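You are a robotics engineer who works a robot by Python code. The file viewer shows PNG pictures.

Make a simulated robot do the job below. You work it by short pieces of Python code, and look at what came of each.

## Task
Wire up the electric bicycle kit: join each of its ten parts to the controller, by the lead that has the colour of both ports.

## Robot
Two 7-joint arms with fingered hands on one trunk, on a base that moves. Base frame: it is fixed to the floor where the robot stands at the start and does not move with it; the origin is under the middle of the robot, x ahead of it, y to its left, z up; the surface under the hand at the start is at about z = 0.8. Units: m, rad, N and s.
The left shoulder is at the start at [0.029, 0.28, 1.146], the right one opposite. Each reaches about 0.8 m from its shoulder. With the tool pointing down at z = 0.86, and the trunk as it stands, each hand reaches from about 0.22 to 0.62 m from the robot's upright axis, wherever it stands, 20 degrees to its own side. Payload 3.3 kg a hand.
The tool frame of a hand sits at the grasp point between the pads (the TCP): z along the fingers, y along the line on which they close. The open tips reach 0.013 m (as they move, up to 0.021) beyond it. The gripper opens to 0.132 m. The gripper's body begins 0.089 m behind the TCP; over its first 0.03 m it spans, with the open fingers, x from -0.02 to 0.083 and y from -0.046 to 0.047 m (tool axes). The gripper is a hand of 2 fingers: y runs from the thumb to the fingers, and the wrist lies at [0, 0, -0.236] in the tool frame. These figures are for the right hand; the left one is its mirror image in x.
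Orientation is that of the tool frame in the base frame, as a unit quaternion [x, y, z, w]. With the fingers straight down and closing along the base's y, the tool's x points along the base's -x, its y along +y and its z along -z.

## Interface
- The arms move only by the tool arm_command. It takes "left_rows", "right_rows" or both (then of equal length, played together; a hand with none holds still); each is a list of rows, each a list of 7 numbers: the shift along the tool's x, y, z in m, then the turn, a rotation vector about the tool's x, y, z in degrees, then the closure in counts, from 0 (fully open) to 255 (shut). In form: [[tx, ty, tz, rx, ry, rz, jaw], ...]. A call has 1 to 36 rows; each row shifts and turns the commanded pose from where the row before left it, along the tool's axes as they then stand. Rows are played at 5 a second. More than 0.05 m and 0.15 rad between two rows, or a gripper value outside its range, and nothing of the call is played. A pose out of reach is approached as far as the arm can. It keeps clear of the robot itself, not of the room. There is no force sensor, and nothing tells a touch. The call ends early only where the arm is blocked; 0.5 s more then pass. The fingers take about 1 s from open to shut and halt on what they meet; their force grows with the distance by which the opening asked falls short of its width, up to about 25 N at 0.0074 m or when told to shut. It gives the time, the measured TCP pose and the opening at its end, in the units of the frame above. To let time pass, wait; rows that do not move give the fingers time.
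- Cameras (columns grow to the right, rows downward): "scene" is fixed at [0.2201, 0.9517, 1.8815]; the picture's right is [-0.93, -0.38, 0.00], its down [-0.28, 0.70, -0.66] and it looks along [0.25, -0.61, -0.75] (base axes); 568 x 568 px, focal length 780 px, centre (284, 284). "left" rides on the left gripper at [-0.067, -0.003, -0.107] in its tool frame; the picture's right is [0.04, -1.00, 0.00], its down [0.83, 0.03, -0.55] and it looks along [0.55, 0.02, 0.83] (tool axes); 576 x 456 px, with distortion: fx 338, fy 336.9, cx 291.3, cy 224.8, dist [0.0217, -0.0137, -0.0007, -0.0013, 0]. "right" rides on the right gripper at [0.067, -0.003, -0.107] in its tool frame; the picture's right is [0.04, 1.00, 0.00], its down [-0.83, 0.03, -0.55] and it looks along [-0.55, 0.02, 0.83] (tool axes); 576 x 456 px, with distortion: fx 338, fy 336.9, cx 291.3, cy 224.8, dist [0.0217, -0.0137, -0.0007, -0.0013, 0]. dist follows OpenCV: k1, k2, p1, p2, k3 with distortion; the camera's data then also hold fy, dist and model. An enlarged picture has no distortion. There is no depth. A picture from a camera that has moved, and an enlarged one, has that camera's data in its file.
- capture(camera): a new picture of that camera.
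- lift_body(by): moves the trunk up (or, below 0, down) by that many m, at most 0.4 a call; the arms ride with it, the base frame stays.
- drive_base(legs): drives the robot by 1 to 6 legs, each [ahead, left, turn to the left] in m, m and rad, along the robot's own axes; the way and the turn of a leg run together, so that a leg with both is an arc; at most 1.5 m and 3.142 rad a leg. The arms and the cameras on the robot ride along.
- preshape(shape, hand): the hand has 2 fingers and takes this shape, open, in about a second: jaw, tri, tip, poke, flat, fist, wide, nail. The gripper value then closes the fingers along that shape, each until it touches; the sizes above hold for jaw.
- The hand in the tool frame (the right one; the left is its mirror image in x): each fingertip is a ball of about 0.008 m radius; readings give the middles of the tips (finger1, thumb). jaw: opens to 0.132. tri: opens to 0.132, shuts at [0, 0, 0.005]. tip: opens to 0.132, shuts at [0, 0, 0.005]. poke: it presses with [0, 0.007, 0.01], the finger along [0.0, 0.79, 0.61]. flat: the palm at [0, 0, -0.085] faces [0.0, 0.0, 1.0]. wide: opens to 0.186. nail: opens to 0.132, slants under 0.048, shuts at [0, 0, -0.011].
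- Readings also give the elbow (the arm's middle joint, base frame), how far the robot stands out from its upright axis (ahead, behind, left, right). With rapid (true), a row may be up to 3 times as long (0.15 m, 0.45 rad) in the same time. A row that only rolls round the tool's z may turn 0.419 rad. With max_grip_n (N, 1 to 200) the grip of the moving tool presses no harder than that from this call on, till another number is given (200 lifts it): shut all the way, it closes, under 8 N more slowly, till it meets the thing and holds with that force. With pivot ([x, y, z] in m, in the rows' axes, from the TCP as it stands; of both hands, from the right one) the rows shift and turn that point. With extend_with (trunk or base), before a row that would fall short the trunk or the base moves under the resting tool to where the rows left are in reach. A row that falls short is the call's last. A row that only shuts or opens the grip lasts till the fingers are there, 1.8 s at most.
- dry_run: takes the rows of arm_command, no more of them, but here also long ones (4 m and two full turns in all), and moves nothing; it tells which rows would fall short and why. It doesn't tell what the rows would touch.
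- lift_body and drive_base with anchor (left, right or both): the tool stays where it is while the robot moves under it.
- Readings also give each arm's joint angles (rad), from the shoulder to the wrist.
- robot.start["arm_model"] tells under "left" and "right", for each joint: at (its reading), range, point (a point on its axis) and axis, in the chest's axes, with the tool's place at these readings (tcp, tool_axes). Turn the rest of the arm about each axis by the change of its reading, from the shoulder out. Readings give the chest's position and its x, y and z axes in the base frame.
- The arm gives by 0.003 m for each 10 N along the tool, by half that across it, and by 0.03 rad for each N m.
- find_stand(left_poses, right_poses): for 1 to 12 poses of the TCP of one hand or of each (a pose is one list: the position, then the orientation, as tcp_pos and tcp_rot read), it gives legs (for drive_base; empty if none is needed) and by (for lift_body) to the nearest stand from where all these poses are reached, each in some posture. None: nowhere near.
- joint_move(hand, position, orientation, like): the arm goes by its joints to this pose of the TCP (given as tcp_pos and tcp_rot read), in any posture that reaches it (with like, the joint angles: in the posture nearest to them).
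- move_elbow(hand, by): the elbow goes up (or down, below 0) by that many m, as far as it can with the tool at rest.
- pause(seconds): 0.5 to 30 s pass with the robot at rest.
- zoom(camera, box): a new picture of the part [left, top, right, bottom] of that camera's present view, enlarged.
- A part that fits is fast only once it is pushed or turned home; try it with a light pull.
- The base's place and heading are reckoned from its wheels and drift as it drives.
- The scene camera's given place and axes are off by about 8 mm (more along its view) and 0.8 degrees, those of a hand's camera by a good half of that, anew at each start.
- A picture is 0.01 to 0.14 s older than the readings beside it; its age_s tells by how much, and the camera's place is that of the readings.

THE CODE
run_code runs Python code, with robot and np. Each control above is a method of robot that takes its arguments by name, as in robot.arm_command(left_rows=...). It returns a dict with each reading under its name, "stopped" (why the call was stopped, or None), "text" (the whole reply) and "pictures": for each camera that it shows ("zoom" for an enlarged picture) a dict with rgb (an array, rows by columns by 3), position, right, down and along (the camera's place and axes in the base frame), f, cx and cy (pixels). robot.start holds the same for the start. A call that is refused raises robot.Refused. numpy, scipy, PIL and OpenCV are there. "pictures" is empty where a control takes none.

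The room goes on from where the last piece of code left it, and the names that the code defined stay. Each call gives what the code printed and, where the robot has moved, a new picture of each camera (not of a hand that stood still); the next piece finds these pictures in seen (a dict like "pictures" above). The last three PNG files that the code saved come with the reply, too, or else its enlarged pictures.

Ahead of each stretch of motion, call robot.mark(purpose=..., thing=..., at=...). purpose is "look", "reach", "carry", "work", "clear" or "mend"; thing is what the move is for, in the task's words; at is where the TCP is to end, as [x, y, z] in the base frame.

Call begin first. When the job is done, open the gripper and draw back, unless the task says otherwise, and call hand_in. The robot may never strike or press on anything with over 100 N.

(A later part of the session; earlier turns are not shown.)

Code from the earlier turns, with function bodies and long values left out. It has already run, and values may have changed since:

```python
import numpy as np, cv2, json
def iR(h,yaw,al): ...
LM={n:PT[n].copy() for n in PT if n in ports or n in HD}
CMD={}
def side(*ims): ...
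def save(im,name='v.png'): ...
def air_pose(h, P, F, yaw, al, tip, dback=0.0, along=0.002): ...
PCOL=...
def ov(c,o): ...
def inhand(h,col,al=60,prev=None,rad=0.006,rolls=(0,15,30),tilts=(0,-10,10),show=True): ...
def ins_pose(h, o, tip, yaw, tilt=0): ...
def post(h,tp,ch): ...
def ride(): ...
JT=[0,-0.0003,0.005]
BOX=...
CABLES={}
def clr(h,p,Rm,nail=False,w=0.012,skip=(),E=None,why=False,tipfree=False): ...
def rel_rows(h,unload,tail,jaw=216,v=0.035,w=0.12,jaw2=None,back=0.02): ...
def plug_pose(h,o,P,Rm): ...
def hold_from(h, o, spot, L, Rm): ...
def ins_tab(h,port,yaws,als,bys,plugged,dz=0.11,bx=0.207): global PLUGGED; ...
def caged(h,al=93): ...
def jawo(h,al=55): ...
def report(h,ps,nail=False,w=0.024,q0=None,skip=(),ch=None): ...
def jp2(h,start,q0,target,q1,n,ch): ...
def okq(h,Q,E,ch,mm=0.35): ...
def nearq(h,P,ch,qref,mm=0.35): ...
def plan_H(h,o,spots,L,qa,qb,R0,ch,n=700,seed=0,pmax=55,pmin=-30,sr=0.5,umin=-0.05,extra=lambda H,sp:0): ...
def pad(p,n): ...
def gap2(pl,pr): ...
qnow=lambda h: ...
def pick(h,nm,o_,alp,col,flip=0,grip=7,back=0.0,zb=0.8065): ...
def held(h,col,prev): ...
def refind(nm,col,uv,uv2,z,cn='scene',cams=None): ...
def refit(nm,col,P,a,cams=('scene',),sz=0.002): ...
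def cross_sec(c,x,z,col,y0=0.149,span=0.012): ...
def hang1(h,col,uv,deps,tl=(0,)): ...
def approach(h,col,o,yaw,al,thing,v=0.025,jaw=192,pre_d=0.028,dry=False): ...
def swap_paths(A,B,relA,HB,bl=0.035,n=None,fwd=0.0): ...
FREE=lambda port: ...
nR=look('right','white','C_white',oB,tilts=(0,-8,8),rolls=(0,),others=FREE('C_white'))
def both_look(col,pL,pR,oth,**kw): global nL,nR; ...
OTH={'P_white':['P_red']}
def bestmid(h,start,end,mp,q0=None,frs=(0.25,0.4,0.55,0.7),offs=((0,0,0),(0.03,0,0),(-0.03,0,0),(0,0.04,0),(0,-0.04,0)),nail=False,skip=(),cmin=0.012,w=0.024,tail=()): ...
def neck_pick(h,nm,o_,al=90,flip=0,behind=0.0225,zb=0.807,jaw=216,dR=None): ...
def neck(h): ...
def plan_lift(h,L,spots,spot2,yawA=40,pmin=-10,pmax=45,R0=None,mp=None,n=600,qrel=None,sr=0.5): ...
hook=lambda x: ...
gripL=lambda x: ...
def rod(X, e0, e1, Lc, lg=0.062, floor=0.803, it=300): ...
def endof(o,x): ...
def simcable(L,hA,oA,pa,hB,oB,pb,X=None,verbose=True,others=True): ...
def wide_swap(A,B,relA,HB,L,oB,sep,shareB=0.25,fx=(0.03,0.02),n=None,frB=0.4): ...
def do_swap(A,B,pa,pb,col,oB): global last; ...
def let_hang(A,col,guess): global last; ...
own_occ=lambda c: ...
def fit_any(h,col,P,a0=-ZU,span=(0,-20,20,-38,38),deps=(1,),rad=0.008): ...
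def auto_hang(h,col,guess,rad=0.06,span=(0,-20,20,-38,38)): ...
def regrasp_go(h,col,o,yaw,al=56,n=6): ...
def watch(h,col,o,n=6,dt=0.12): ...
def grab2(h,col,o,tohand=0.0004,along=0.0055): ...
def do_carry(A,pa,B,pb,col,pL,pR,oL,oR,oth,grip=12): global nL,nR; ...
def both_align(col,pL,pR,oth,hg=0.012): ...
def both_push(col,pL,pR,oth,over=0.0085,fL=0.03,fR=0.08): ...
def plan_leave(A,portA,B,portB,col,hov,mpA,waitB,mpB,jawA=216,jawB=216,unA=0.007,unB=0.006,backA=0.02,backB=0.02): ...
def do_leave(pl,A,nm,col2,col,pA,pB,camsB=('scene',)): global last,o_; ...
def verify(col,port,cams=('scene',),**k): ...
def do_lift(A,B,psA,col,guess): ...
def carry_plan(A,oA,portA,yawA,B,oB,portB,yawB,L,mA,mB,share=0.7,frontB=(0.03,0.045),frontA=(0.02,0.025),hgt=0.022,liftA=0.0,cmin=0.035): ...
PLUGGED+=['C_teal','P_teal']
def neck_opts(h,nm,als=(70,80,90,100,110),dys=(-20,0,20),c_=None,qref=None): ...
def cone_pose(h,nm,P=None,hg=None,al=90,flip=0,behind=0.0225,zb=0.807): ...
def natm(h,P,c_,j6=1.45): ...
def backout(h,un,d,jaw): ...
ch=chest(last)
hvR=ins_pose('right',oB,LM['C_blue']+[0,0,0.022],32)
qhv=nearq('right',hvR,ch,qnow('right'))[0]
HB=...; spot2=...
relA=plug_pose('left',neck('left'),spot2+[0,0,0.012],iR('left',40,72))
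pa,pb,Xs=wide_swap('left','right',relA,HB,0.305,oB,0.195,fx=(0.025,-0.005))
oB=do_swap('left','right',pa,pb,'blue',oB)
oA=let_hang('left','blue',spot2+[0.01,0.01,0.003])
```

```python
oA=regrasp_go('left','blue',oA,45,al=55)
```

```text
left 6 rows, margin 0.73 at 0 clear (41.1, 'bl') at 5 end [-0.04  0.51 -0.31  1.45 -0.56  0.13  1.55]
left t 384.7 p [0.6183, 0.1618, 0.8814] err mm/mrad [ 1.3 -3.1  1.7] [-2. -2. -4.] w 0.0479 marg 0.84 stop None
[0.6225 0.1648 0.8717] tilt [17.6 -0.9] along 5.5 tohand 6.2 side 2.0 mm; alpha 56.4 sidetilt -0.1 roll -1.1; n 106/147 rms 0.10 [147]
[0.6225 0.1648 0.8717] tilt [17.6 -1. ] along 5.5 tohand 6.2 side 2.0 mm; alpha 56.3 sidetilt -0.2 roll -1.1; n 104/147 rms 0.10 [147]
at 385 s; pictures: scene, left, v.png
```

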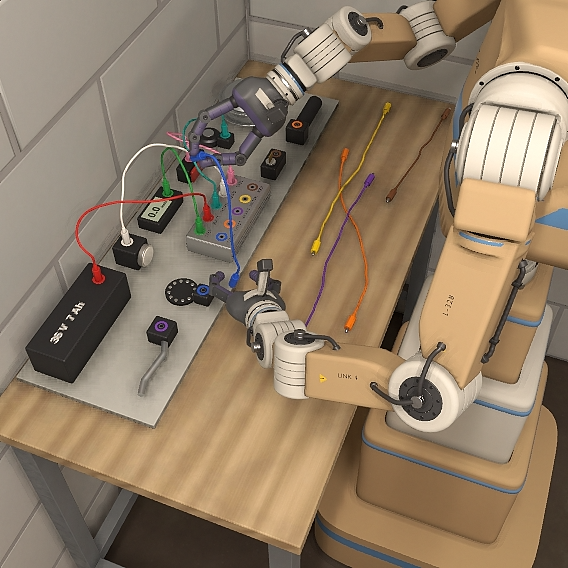

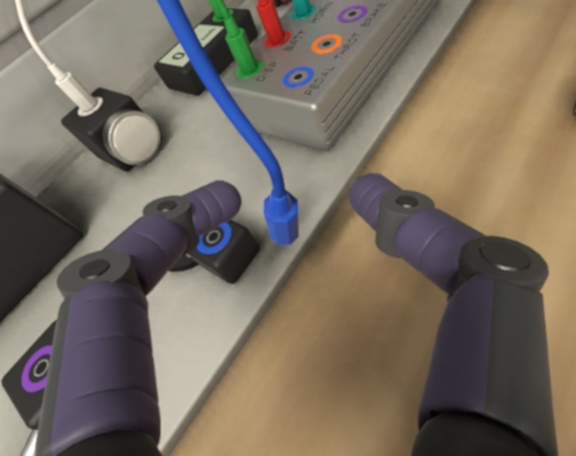

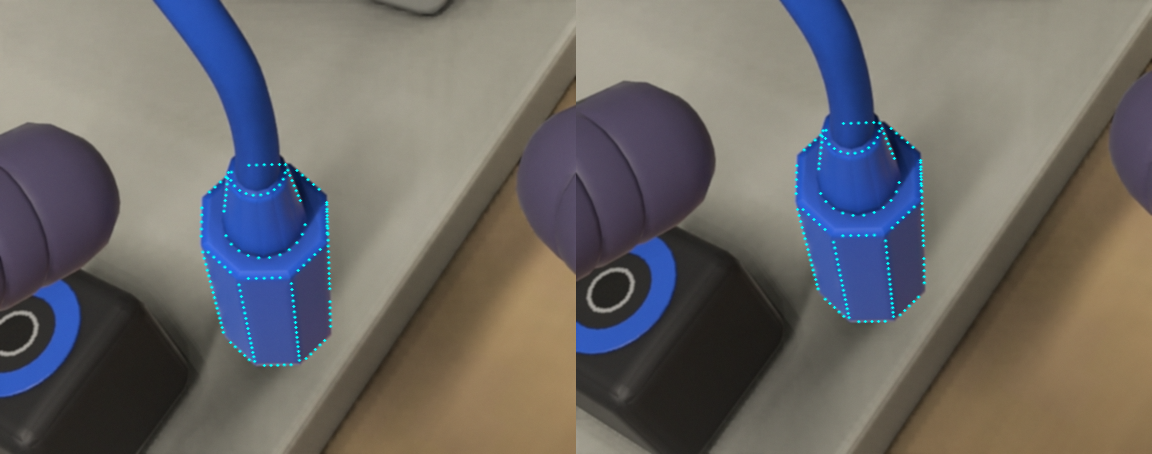

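```python
oA=grab2('left','blue',oA,tohand=-0.0004,along=0.006);oB=inhand('right','blue',prev=oB,rolls=(0,),tilts=(0,-10,10));save(side(ov(oA['c'],oA),ov(oB['c'],oB)))
pa,pb,Xs=carry_plan('left',oA,'P_blue',35,'right',oB,'C_blue',34,0.305,None,[0.68,0.08,1.0],frontA=(0.02,0.008),frontB=(0.008,0.035),share=0.7)
```

```text
sway 0.0 mm; along 5.3 tohand -0.9 side -1.6 mm; alpha 56.7 sidetilt -0.4 roll -2.1; n 94/147 rms 0.12
left t 387.4 p [0.6159, 0.1701, 0.8811] err mm/mrad [ 1.2 -0.8  1.7] [-5. -1. -1.] w 0.0077 marg 0.83 stop None
left along 4.4 tohand 0.2 side -1.4 mm; alpha 57.1 sidetilt -0.9 roll -2.8; n 85/119 rms 0.10
right along 3.3 tohand 0.5 side 0.1 mm; alpha 56.6 sidetilt 1.3 roll -0.1; n 82/125 rms 0.12
right mid [0.7  0.08 1.  ] margin 0.18 clear 39
left 10 rows, margin 0.68 at 9 clear (29.9, 'bl') at 9 end [ 0.02  0.28 -0.08  1.51 -0.64 -0.36  1.77]
right 15 rows, margin -2.00 at 12 clear (16.8, 'cab_red') at 14 end [ 0.45 -0.05 -1.07  1.14  0.16 -0.52  2.06]
gap 66 dist [0.23, 0.19, 0.17, 0.17, 0.15, 0.15, 0.14, 0.13]
15 rows; ok
left pin room 20; right pin room 60;   cable: {'left cam': (40, 10), 'right cam': (48, 15), 'slack': (-4, 0), 'green': (47, 15), 'red': (37, 15)}
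at 388 s; pictures: scene, left, v.png
```

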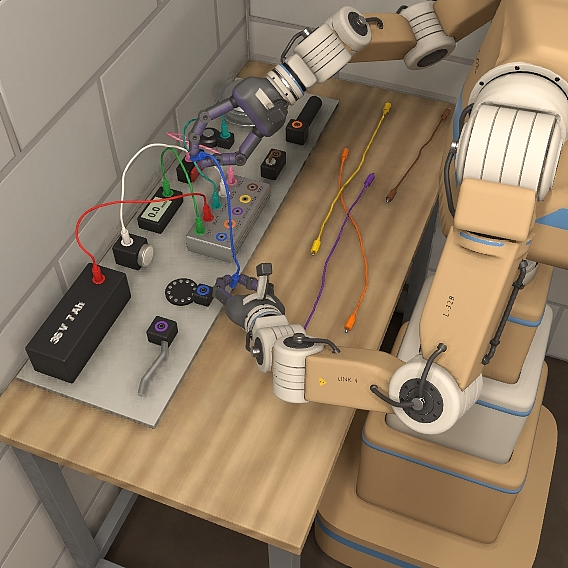

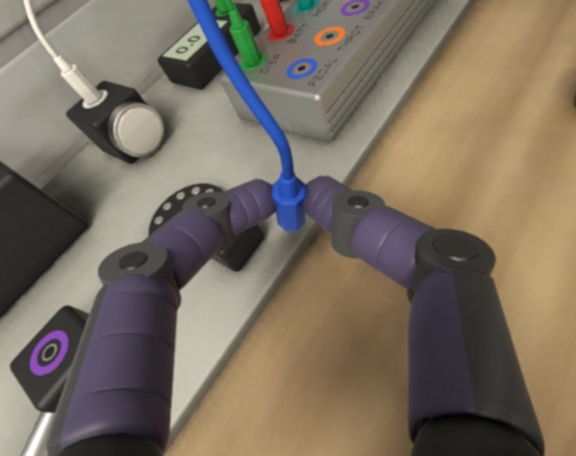

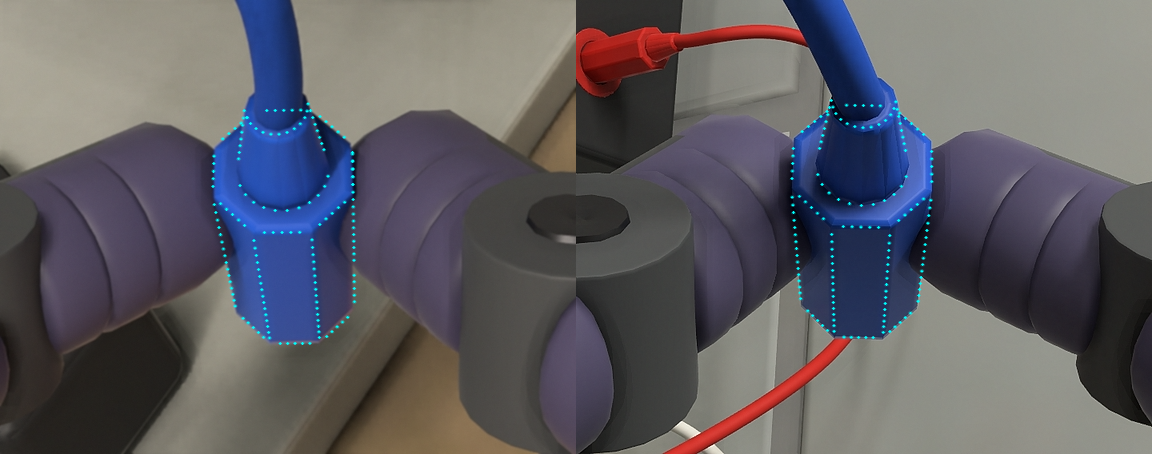

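```python
OTH.update({'P_blue':['P_purple']})
do_carry('left',pa,'right',pb,'blue','P_blue','C_blue',oA,oB,OTH,grip=14)
```

```text
left t 391.0 p [0.6741, 0.1787, 0.8815] err mm/mrad [ 0.5 -3.   1.7] [ 1. -3.  2.] w 0.0081 marg 0.75 stop None
right t 391.0 p [0.6914, 0.0539, 0.8891] err mm/mrad [ 0.9 -4.2 -3.6] [-7. -6. -7.] w 0.0082 marg 0.29 stop None
left along 4.3 tohand 0.6 side -1.2 mm; alpha 56.7 sidetilt -0.9 roll -2.5; n 103/123 rms 0.08
  P_blue ring n 135, view shift [ 1.4 -0.7 -0.4] (2 rings); tip xy [ 1.2 -1.2], face height 22.0, tilt [ 0.5 -0.2], scene edges 38, depth fix 0.3
right along 3.1 tohand 0.4 side 0.3 mm; alpha 56.7 sidetilt -0.4 roll 2.1; n 96/124 rms 0.09
  C_blue ring n 101, view shift [ 1.1  0.8 -1.5] (2 rings); tip xy [ 1.3 -3.2], face height 18.4, tilt [-0.8  0.9], scene edges 81, depth fix 0.5
at 391 s; pictures: scene, right, left, v.png
```

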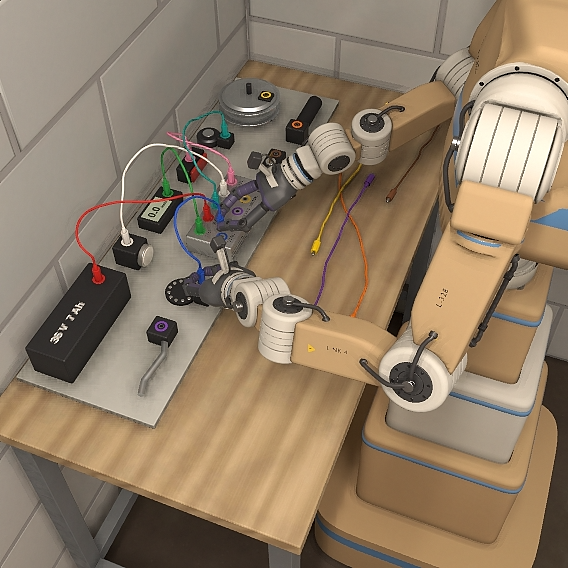

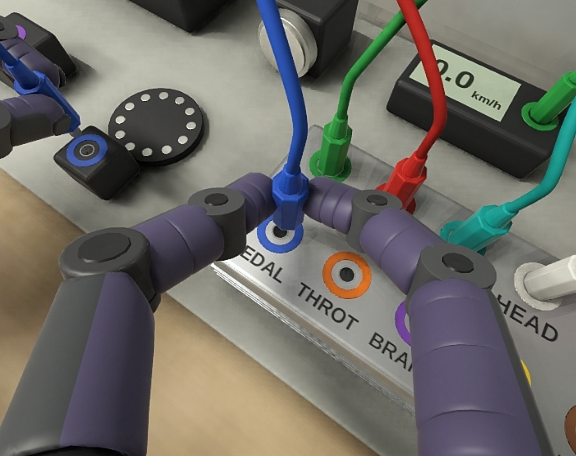

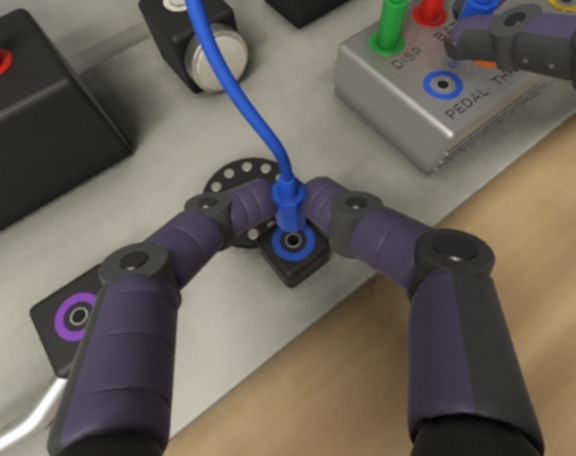

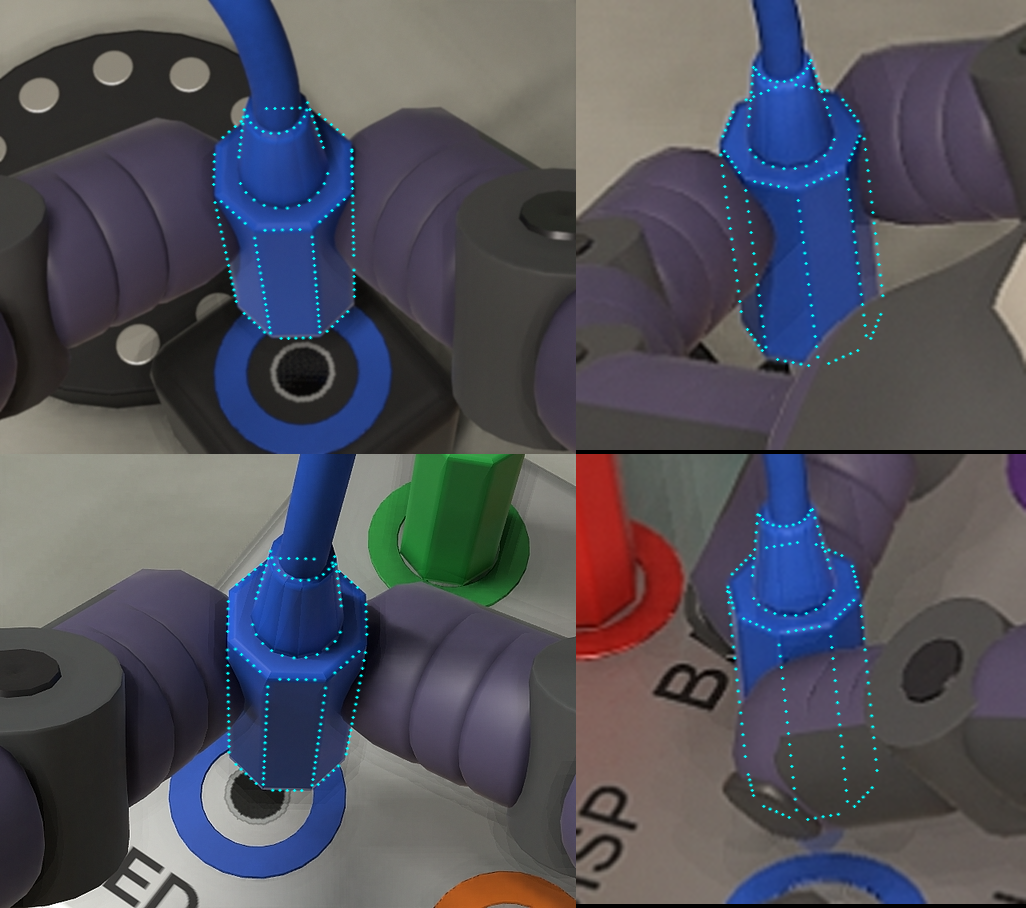

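```python
both_align('blue','P_blue','C_blue',OTH)
```

```text
left room when home (7.9, 'bl')
right room when home (11.5, 'ctl')
left t 392.2 p [0.6745, 0.1806, 0.872] err mm/mrad [ 1.9 -2.2  2.2] [ 2. -6. -1.] w 0.0081 marg 0.75 stop None
right t 392.2 p [0.6908, 0.0593, 0.8845] err mm/mrad [ 2.  -2.4 -1.7] [ 0. -5. -4.] w 0.0082 marg 0.31 stop None
left along 4.1 tohand 0.7 side -1.2 mm; alpha 56.7 sidetilt -1.0 roll -2.6; n 112/124 rms 0.08
  P_blue ring n 104, view shift [-0.1 -0.8 -1.8] (2 rings); tip xy [0.6 1.1], face height 13.0, tilt [0.3 0. ], scene edges 38, depth fix 0.3
right along 3.1 tohand 0.4 side 0.3 mm; alpha 56.8 sidetilt -0.4 roll 2.0; n 87/121 rms 0.10
  C_blue ring n 69, view shift [-0.5  1.8 -0.8] (2 rings); tip xy [-0.3  1.5], face height 13.4, tilt [-0.   0.4], scene edges 83, depth fix -0.0
at 392 s; pictures: scene, right, left, v.png
```

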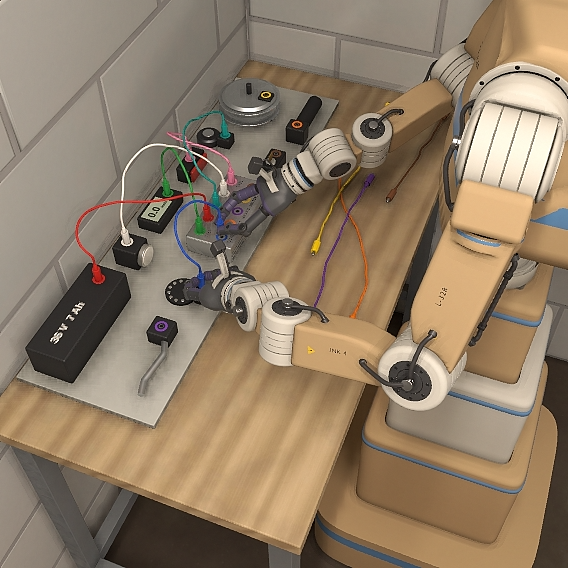

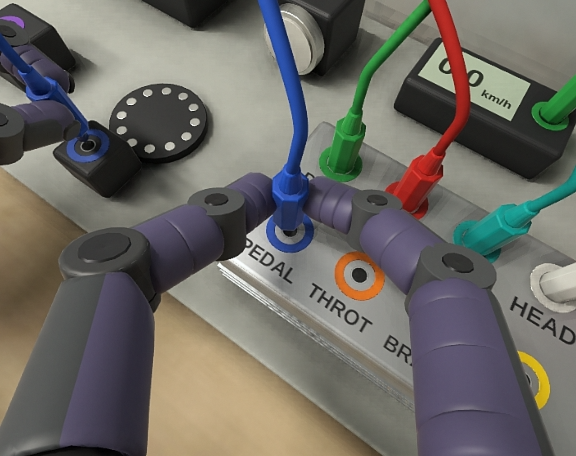

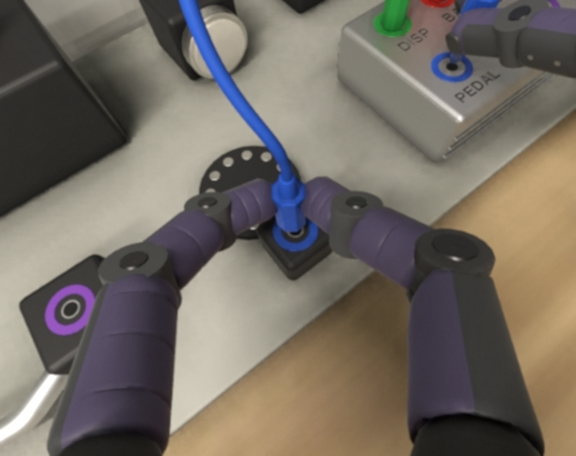

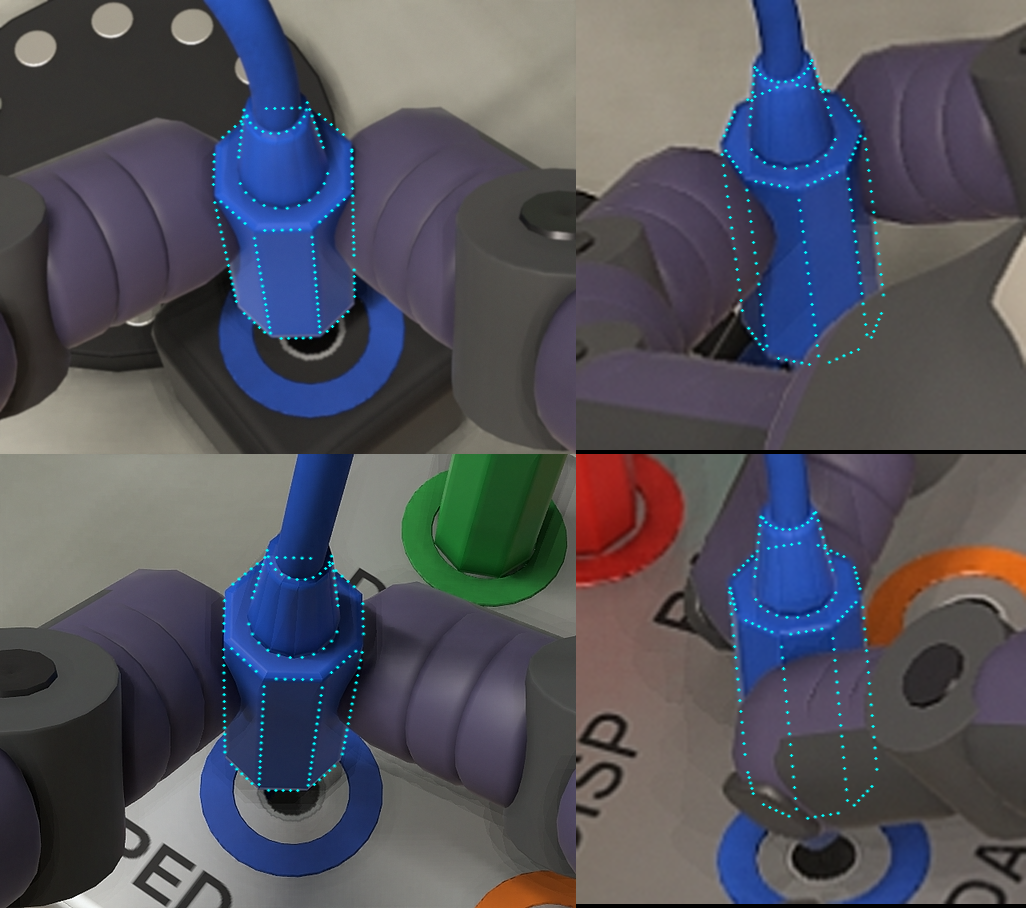

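```python
import inspect
nR['tip'][:2]*=0.7
both_push('blue','P_blue','C_blue',OTH,fL=0.03,fR=0.06)
```

```text
left t 394.1 p [0.6737, 0.1792, 0.8588] err mm/mrad [ 1.3 -2.4 10.5] [ -2. -13.  -2.] w 0.0088 marg 0.73 stop None
right t 394.1 p [0.6912, 0.0594, 0.8693] err mm/mrad [ 1.6 -1.8  5. ] [  5. -12.  -5.] w 0.0087 marg 0.32 stop None
left along 2.6 tohand 1.4 side -0.9 mm; alpha 58.3 sidetilt -1.9 roll -3.6; n 107/125 rms 0.09
  P_blue ring n 46, view shift [1.4 0.8 0.3] (1 rings); tip xy [-0.1  0.1], face height 0.6, tilt [-1.2 -0.1], scene edges 48, depth fix 0.6
right along 1.5 tohand 1.1 side 0.9 mm; alpha 58.7 sidetilt 0.8 roll 2.0; n 99/125 rms 0.10
  C_blue ring n 50, view shift [-0.8  1.7 -0.8] (2 rings); tip xy [0.1 0.1], face height 0.1, tilt [-0.3 -1.4], scene edges 85, depth fix 0.0
at 394 s; pictures: scene, right, left, v.png
```

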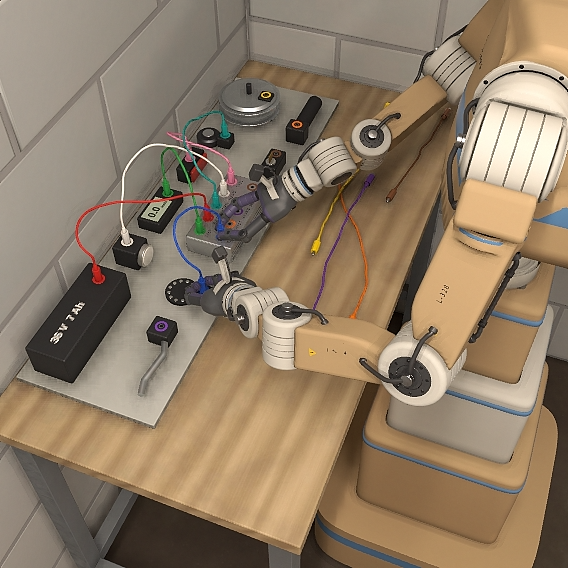

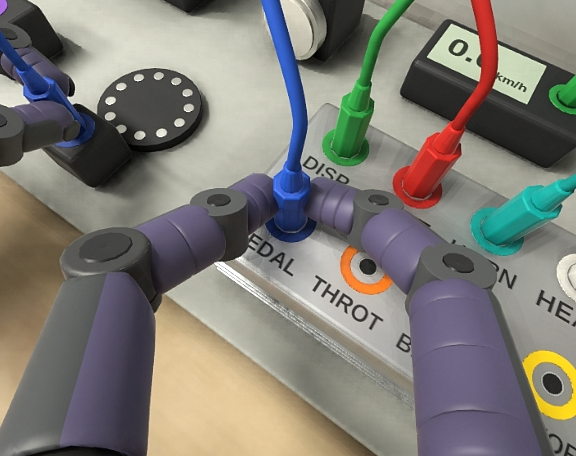

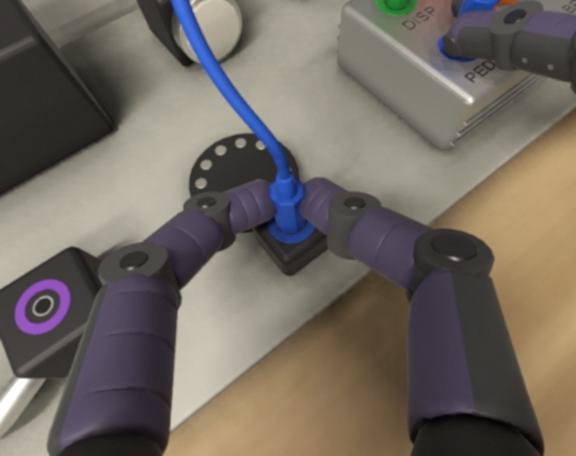

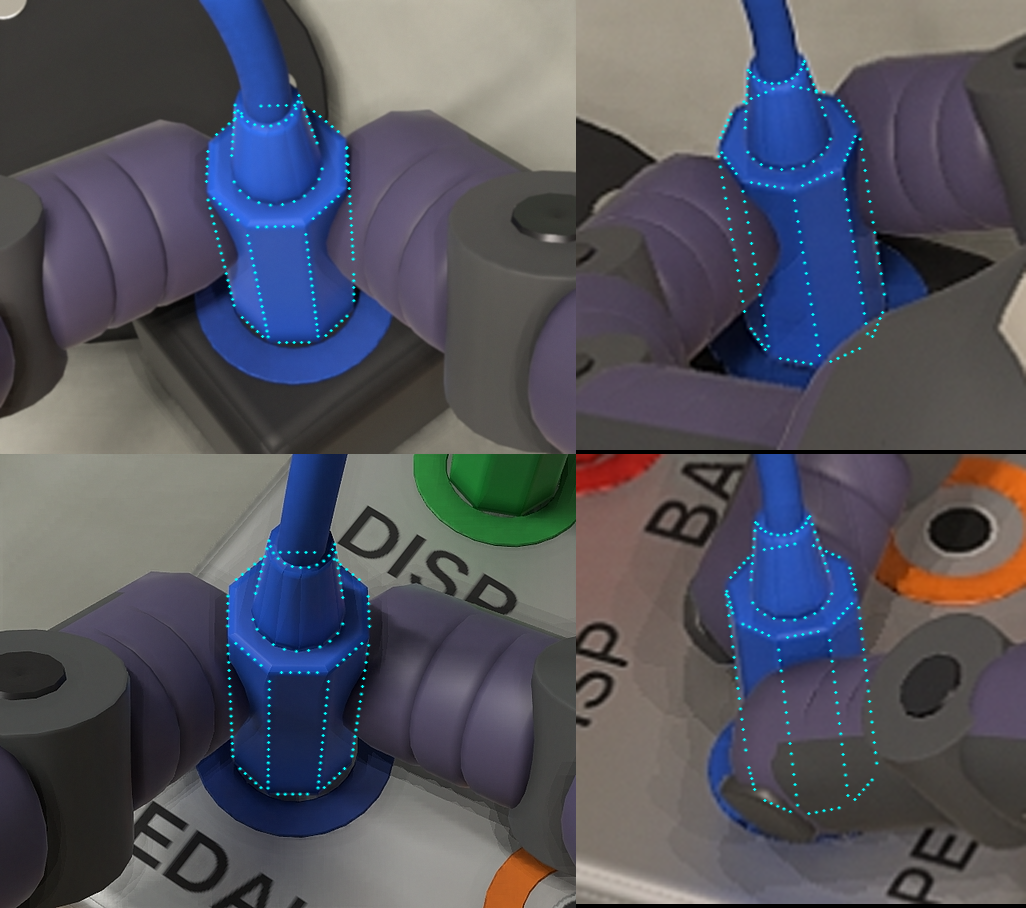

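```python
PLUGGED+=['C_blue','P_blue'];CABLES['blue']=Xs[-1]-[0,0,0.022]
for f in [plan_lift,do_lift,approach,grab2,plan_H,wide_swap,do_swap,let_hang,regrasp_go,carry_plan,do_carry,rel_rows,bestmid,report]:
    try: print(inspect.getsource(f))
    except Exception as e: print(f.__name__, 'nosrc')
```

```text
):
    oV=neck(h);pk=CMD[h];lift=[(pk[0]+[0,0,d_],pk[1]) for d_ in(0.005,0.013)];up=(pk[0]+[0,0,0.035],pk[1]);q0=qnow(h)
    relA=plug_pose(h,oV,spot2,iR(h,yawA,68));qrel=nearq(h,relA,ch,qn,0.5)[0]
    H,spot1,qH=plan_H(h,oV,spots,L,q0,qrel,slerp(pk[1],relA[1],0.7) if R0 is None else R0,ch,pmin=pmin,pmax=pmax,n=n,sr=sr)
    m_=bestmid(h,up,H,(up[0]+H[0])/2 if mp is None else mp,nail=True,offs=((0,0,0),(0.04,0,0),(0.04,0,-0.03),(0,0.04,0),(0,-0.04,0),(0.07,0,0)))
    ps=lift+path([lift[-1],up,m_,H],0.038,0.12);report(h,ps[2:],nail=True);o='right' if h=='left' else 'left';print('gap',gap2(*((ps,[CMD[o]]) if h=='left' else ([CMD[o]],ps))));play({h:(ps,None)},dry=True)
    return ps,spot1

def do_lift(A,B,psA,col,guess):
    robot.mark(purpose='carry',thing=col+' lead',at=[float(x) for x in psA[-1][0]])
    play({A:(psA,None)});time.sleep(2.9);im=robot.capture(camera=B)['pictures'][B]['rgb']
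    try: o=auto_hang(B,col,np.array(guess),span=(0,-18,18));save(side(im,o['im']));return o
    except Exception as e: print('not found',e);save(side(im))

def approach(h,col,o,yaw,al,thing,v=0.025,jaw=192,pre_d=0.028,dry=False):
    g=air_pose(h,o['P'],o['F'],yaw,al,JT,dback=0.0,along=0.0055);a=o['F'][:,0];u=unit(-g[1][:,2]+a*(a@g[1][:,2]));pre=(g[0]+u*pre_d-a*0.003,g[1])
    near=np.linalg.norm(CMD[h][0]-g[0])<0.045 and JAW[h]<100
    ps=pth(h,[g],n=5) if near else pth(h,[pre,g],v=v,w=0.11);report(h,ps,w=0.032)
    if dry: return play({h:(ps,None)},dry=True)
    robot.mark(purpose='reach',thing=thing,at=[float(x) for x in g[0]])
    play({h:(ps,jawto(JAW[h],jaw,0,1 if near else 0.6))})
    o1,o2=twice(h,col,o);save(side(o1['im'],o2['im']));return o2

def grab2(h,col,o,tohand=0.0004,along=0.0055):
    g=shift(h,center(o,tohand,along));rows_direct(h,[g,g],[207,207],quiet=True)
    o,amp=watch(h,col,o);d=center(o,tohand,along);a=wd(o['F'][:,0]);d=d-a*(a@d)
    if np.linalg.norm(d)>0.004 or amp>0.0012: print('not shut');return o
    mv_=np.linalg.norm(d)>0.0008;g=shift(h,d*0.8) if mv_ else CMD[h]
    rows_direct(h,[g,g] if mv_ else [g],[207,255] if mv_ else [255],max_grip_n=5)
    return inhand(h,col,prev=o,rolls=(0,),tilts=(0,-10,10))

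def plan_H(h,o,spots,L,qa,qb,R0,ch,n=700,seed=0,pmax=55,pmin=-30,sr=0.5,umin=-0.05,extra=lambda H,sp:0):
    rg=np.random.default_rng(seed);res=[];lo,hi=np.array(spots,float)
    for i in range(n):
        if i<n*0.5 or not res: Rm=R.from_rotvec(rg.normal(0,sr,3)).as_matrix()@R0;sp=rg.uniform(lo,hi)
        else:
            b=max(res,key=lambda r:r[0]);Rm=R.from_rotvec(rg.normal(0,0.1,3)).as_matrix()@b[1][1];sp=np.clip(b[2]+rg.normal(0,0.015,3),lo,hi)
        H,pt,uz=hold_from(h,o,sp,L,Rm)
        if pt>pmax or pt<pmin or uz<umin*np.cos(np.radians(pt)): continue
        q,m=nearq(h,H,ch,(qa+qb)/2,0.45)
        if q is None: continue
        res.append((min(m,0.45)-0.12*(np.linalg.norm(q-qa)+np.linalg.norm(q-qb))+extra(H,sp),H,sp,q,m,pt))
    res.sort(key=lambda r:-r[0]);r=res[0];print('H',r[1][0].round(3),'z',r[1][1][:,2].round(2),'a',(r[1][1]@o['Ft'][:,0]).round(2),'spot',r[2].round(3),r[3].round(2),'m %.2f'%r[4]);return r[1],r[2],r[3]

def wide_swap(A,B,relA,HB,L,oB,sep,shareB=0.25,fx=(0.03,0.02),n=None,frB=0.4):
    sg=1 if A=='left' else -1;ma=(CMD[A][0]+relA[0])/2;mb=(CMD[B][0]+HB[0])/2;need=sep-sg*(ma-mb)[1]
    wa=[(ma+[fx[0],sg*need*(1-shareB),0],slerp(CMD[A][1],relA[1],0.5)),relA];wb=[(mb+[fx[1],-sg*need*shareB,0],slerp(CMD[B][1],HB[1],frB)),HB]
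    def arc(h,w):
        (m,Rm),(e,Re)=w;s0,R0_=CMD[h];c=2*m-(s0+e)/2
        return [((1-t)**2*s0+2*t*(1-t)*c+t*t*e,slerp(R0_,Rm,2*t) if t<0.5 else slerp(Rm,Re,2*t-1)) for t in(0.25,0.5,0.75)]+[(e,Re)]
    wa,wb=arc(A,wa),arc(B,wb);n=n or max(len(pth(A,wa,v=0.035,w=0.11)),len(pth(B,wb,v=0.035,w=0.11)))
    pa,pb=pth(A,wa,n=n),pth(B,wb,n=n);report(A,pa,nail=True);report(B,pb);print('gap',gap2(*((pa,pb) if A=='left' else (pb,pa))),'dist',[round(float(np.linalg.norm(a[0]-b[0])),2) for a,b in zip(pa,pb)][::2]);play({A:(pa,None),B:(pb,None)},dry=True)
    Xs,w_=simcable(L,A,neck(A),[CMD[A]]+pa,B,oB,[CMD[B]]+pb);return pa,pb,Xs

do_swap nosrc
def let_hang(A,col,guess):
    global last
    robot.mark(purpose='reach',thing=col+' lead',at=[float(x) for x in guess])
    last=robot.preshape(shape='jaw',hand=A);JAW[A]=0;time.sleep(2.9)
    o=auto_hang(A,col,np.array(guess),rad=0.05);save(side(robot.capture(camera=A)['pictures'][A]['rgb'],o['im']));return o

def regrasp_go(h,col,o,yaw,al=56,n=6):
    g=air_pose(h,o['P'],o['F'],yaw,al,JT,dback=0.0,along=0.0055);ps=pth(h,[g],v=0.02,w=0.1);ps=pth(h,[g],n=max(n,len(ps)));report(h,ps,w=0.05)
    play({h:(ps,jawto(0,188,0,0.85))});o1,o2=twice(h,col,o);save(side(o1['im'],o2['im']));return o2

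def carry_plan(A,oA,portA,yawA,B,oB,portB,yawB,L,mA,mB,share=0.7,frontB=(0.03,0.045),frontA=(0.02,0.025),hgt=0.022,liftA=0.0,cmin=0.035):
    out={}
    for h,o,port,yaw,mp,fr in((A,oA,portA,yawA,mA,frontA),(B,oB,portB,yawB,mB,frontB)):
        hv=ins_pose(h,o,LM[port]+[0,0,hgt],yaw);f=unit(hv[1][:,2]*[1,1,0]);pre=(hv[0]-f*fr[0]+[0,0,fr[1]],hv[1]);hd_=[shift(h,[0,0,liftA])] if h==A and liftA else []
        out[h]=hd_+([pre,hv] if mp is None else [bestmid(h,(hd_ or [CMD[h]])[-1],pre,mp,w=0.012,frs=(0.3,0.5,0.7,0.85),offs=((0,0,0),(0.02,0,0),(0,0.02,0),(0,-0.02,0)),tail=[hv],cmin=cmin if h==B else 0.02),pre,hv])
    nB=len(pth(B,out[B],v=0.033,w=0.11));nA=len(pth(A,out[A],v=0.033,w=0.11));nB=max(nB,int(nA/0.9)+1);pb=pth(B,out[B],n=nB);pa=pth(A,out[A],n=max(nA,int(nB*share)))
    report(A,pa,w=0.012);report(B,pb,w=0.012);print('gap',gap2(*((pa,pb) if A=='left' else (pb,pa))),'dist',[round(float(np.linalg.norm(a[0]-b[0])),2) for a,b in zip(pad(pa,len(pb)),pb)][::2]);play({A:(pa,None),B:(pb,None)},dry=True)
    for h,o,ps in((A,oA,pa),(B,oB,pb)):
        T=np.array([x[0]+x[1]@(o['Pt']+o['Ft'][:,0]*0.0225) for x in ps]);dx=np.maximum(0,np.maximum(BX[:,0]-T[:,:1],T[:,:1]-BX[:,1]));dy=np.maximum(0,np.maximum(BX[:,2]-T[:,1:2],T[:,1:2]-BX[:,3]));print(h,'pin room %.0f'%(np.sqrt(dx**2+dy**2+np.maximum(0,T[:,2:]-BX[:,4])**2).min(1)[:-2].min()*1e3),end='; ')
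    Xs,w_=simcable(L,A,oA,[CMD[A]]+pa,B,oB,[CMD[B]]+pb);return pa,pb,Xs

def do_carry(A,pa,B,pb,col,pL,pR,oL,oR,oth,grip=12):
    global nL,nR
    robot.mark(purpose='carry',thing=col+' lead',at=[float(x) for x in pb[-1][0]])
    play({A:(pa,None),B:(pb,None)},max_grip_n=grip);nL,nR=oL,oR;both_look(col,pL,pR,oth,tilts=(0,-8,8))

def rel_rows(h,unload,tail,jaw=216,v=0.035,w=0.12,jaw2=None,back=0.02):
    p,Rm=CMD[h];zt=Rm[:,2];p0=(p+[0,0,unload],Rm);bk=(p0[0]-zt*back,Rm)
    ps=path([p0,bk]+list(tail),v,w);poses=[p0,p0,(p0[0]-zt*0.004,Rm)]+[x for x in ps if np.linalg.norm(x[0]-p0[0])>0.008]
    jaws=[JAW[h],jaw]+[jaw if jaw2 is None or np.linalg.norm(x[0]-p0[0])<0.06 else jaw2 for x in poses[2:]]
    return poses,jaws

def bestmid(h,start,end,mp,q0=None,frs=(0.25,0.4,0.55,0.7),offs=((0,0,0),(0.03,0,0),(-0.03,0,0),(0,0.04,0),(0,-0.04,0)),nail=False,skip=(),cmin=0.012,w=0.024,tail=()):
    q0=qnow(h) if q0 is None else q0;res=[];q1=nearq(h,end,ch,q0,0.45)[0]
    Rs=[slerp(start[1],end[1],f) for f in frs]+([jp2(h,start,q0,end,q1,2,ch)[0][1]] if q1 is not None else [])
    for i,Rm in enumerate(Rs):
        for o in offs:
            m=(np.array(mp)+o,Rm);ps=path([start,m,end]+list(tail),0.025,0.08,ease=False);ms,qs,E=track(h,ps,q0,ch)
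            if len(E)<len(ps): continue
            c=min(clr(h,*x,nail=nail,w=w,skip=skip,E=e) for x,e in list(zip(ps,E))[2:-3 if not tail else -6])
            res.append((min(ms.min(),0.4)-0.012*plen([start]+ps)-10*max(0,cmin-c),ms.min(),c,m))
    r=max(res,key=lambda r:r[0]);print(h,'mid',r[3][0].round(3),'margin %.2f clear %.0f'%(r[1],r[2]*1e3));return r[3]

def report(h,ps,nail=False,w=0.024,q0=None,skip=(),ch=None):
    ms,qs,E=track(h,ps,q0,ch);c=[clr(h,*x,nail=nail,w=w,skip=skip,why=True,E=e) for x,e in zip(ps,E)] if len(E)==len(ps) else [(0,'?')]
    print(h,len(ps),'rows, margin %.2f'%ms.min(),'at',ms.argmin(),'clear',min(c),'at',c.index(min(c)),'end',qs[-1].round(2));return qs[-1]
at 394 s; pictures: none, as the robot has not moved
```

```python
print(CMD['left'][0].round(3),CMD['right'][0].round(3),qnow('left').round(2),qnow('right').round(2))
neck_opts('left','purpleL',als=(85,90,95,100,105),dys=(-20,-10,0,10))
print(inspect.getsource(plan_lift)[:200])
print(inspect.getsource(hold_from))
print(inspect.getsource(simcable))
print({k:np.round(v,3).tolist() for k,v in BOX.items()})
im=robot.capture(camera='scene')['pictures']['scene']['rgb']
z=robot.zoom(camera='scene',box=[270,90,470,350])
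```

```text
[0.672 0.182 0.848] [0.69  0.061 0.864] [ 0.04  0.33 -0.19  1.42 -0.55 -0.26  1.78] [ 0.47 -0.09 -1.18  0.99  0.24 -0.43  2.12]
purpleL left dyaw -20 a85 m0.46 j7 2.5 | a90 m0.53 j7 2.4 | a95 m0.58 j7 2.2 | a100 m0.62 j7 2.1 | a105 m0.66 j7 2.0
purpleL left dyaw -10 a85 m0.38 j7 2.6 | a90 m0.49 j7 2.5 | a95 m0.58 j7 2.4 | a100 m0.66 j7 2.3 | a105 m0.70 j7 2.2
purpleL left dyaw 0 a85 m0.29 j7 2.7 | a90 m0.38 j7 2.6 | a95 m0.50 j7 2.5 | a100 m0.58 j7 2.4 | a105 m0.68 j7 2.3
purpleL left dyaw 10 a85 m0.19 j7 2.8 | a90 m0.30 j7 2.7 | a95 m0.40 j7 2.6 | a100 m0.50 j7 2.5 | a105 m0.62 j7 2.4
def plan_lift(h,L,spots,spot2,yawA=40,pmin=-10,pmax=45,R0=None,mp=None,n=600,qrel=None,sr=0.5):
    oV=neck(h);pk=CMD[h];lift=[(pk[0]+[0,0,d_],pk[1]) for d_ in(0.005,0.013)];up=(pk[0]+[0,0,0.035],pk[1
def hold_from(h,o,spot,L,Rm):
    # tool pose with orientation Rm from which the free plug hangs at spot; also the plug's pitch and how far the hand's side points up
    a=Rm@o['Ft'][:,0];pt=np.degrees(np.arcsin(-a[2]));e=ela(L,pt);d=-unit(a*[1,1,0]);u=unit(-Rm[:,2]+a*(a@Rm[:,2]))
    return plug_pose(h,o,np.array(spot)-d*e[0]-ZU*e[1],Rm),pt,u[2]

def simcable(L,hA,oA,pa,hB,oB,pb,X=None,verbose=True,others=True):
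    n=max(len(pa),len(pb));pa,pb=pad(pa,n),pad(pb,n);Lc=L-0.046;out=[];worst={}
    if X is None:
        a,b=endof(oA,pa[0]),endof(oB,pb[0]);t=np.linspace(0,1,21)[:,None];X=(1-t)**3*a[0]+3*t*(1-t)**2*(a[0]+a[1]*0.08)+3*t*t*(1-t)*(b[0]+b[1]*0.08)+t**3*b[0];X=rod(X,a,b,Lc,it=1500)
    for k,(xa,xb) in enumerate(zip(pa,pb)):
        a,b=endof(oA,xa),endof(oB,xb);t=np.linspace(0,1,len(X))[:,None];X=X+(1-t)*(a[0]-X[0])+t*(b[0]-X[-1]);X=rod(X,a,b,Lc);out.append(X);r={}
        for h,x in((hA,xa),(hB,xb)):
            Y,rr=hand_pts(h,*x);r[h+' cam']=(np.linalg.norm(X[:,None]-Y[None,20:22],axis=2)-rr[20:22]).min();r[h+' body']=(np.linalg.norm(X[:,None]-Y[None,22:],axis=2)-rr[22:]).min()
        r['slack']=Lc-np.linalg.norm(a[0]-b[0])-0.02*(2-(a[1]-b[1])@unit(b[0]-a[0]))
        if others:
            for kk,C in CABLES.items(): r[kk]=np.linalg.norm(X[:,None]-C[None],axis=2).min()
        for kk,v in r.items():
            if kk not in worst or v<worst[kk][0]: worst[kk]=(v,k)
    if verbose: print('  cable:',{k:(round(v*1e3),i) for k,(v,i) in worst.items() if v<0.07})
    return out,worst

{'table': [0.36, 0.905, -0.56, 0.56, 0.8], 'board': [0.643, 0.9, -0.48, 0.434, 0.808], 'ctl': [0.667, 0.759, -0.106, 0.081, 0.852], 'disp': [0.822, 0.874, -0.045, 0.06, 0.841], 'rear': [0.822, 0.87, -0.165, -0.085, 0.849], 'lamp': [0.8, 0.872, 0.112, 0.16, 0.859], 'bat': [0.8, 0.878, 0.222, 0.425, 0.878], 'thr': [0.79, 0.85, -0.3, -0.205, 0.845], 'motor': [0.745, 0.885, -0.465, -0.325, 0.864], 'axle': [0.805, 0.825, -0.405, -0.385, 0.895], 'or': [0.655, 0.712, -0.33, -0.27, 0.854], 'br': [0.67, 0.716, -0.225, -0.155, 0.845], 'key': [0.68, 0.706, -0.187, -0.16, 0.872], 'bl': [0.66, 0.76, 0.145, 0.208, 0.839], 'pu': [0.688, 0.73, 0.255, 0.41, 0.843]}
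at 394 s; pictures: 1707_zoom.png
```

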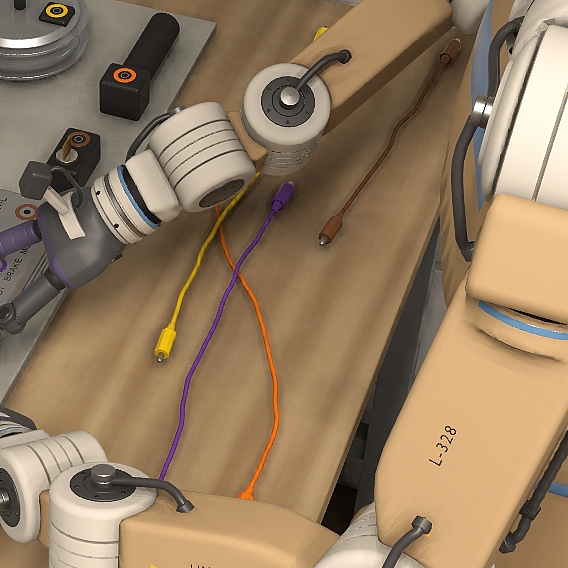

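```python
A,B='left','right';nm='purpleL'
pk=cone_pose(A,nm,al=100,flip=-10);hov=(pk[0]+[0,0,0.045],pk[1])
waitB=(np.array([0.60,-0.04,0.93]),iR('right',38,56))
print(hov[0].round(3))
pl=plan_leave(A,'P_blue',B,'C_blue','blue',hov,[0.58,0.20,0.90],waitB,None,jawA=216,jawB=218,unA=0.009,unB=0.005,backA=0.025,backB=0.025)
for h in pl: print(h,[np.round(p[0],3).tolist() for p in pl[h][0]][::2])
```

```text
[0.491 0.201 0.841]
left mid [0.58 0.24 0.9 ] margin 0.30 clear 47
left 16 rows, margin 0.18 at 12 clear (7.3, 'bl') at 0 end [ 0.78  0.7  -1.3   1.74 -1.25 -0.49  2.25]
right 10 rows, margin 0.30 at 0 clear (6.5, 'ctl') at 0 end [ 0.26  0.41 -1.09  1.85  0.12 -0.73  2.07]
gap 63
16 rows; ok
left [[0.672, 0.182, 0.857], [0.67, 0.184, 0.859], [0.635, 0.209, 0.882], [0.613, 0.227, 0.893], [0.597, 0.237, 0.899], [0.572, 0.239, 0.899], [0.537, 0.229, 0.881], [0.499, 0.206, 0.849]]
right [[0.69, 0.061, 0.869], [0.687, 0.059, 0.871], [0.665, 0.043, 0.888], [0.632, 0.01, 0.911], [0.605, -0.031, 0.928]]
at 394 s; pictures: scene
```

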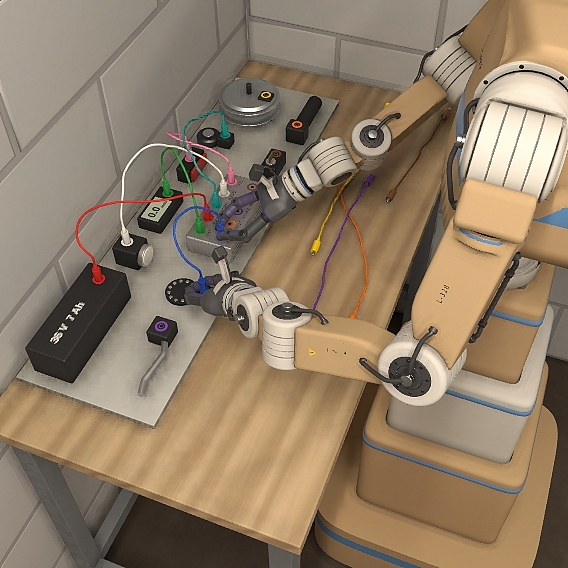

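```python
pl=plan_leave(A,'P_blue',B,'C_blue','blue',hov,[0.58,0.20,0.90],waitB,None,jawA=216,jawB=218,unA=0.0085,unB=0.004,backA=0.025,backB=0.025)
do_leave(pl,A,nm,'purple','blue','P_blue','C_blue',camsB=('scene','right'))
```

```text
left mid [0.58 0.24 0.9 ] margin 0.30 clear 47
left 16 rows, margin 0.18 at 12 clear (6.8, 'bl') at 0 end [ 0.78  0.7  -1.3   1.74 -1.25 -0.49  2.25]
right 10 rows, margin 0.30 at 0 clear (5.5, 'ctl') at 0 end [ 0.26  0.41 -1.09  1.85  0.12 -0.73  2.07]
gap 62
16 rows; ok
left t 398.9 p [0.4923, 0.1987, 0.8422] err mm/mrad [ 1.3 -1.8  1. ] [ 3. -0. -0.] w 0.0202 marg 0.09 stop None
right t 398.9 p [0.6017, -0.042, 0.9294] err mm/mrad [ 1.7 -2.  -0.6] [-4. -2. -3.] w 0.0323 marg 0.64 stop None
left purpleL [-1.2  0.1  0. ] 107 0.06 91.0
P_blue scene face [ 0.3 -0.1  0.2] tilt [ 0.1 -1. ] 134 152
C_blue scene face [-0.1 -0.5 -0.2] tilt [-1.  -2.2] 64 73
C_blue right face [ 0.7  0.6 -0.7] as height 0.1 116 162
at 400 s; pictures: scene, right, left, v.png
```

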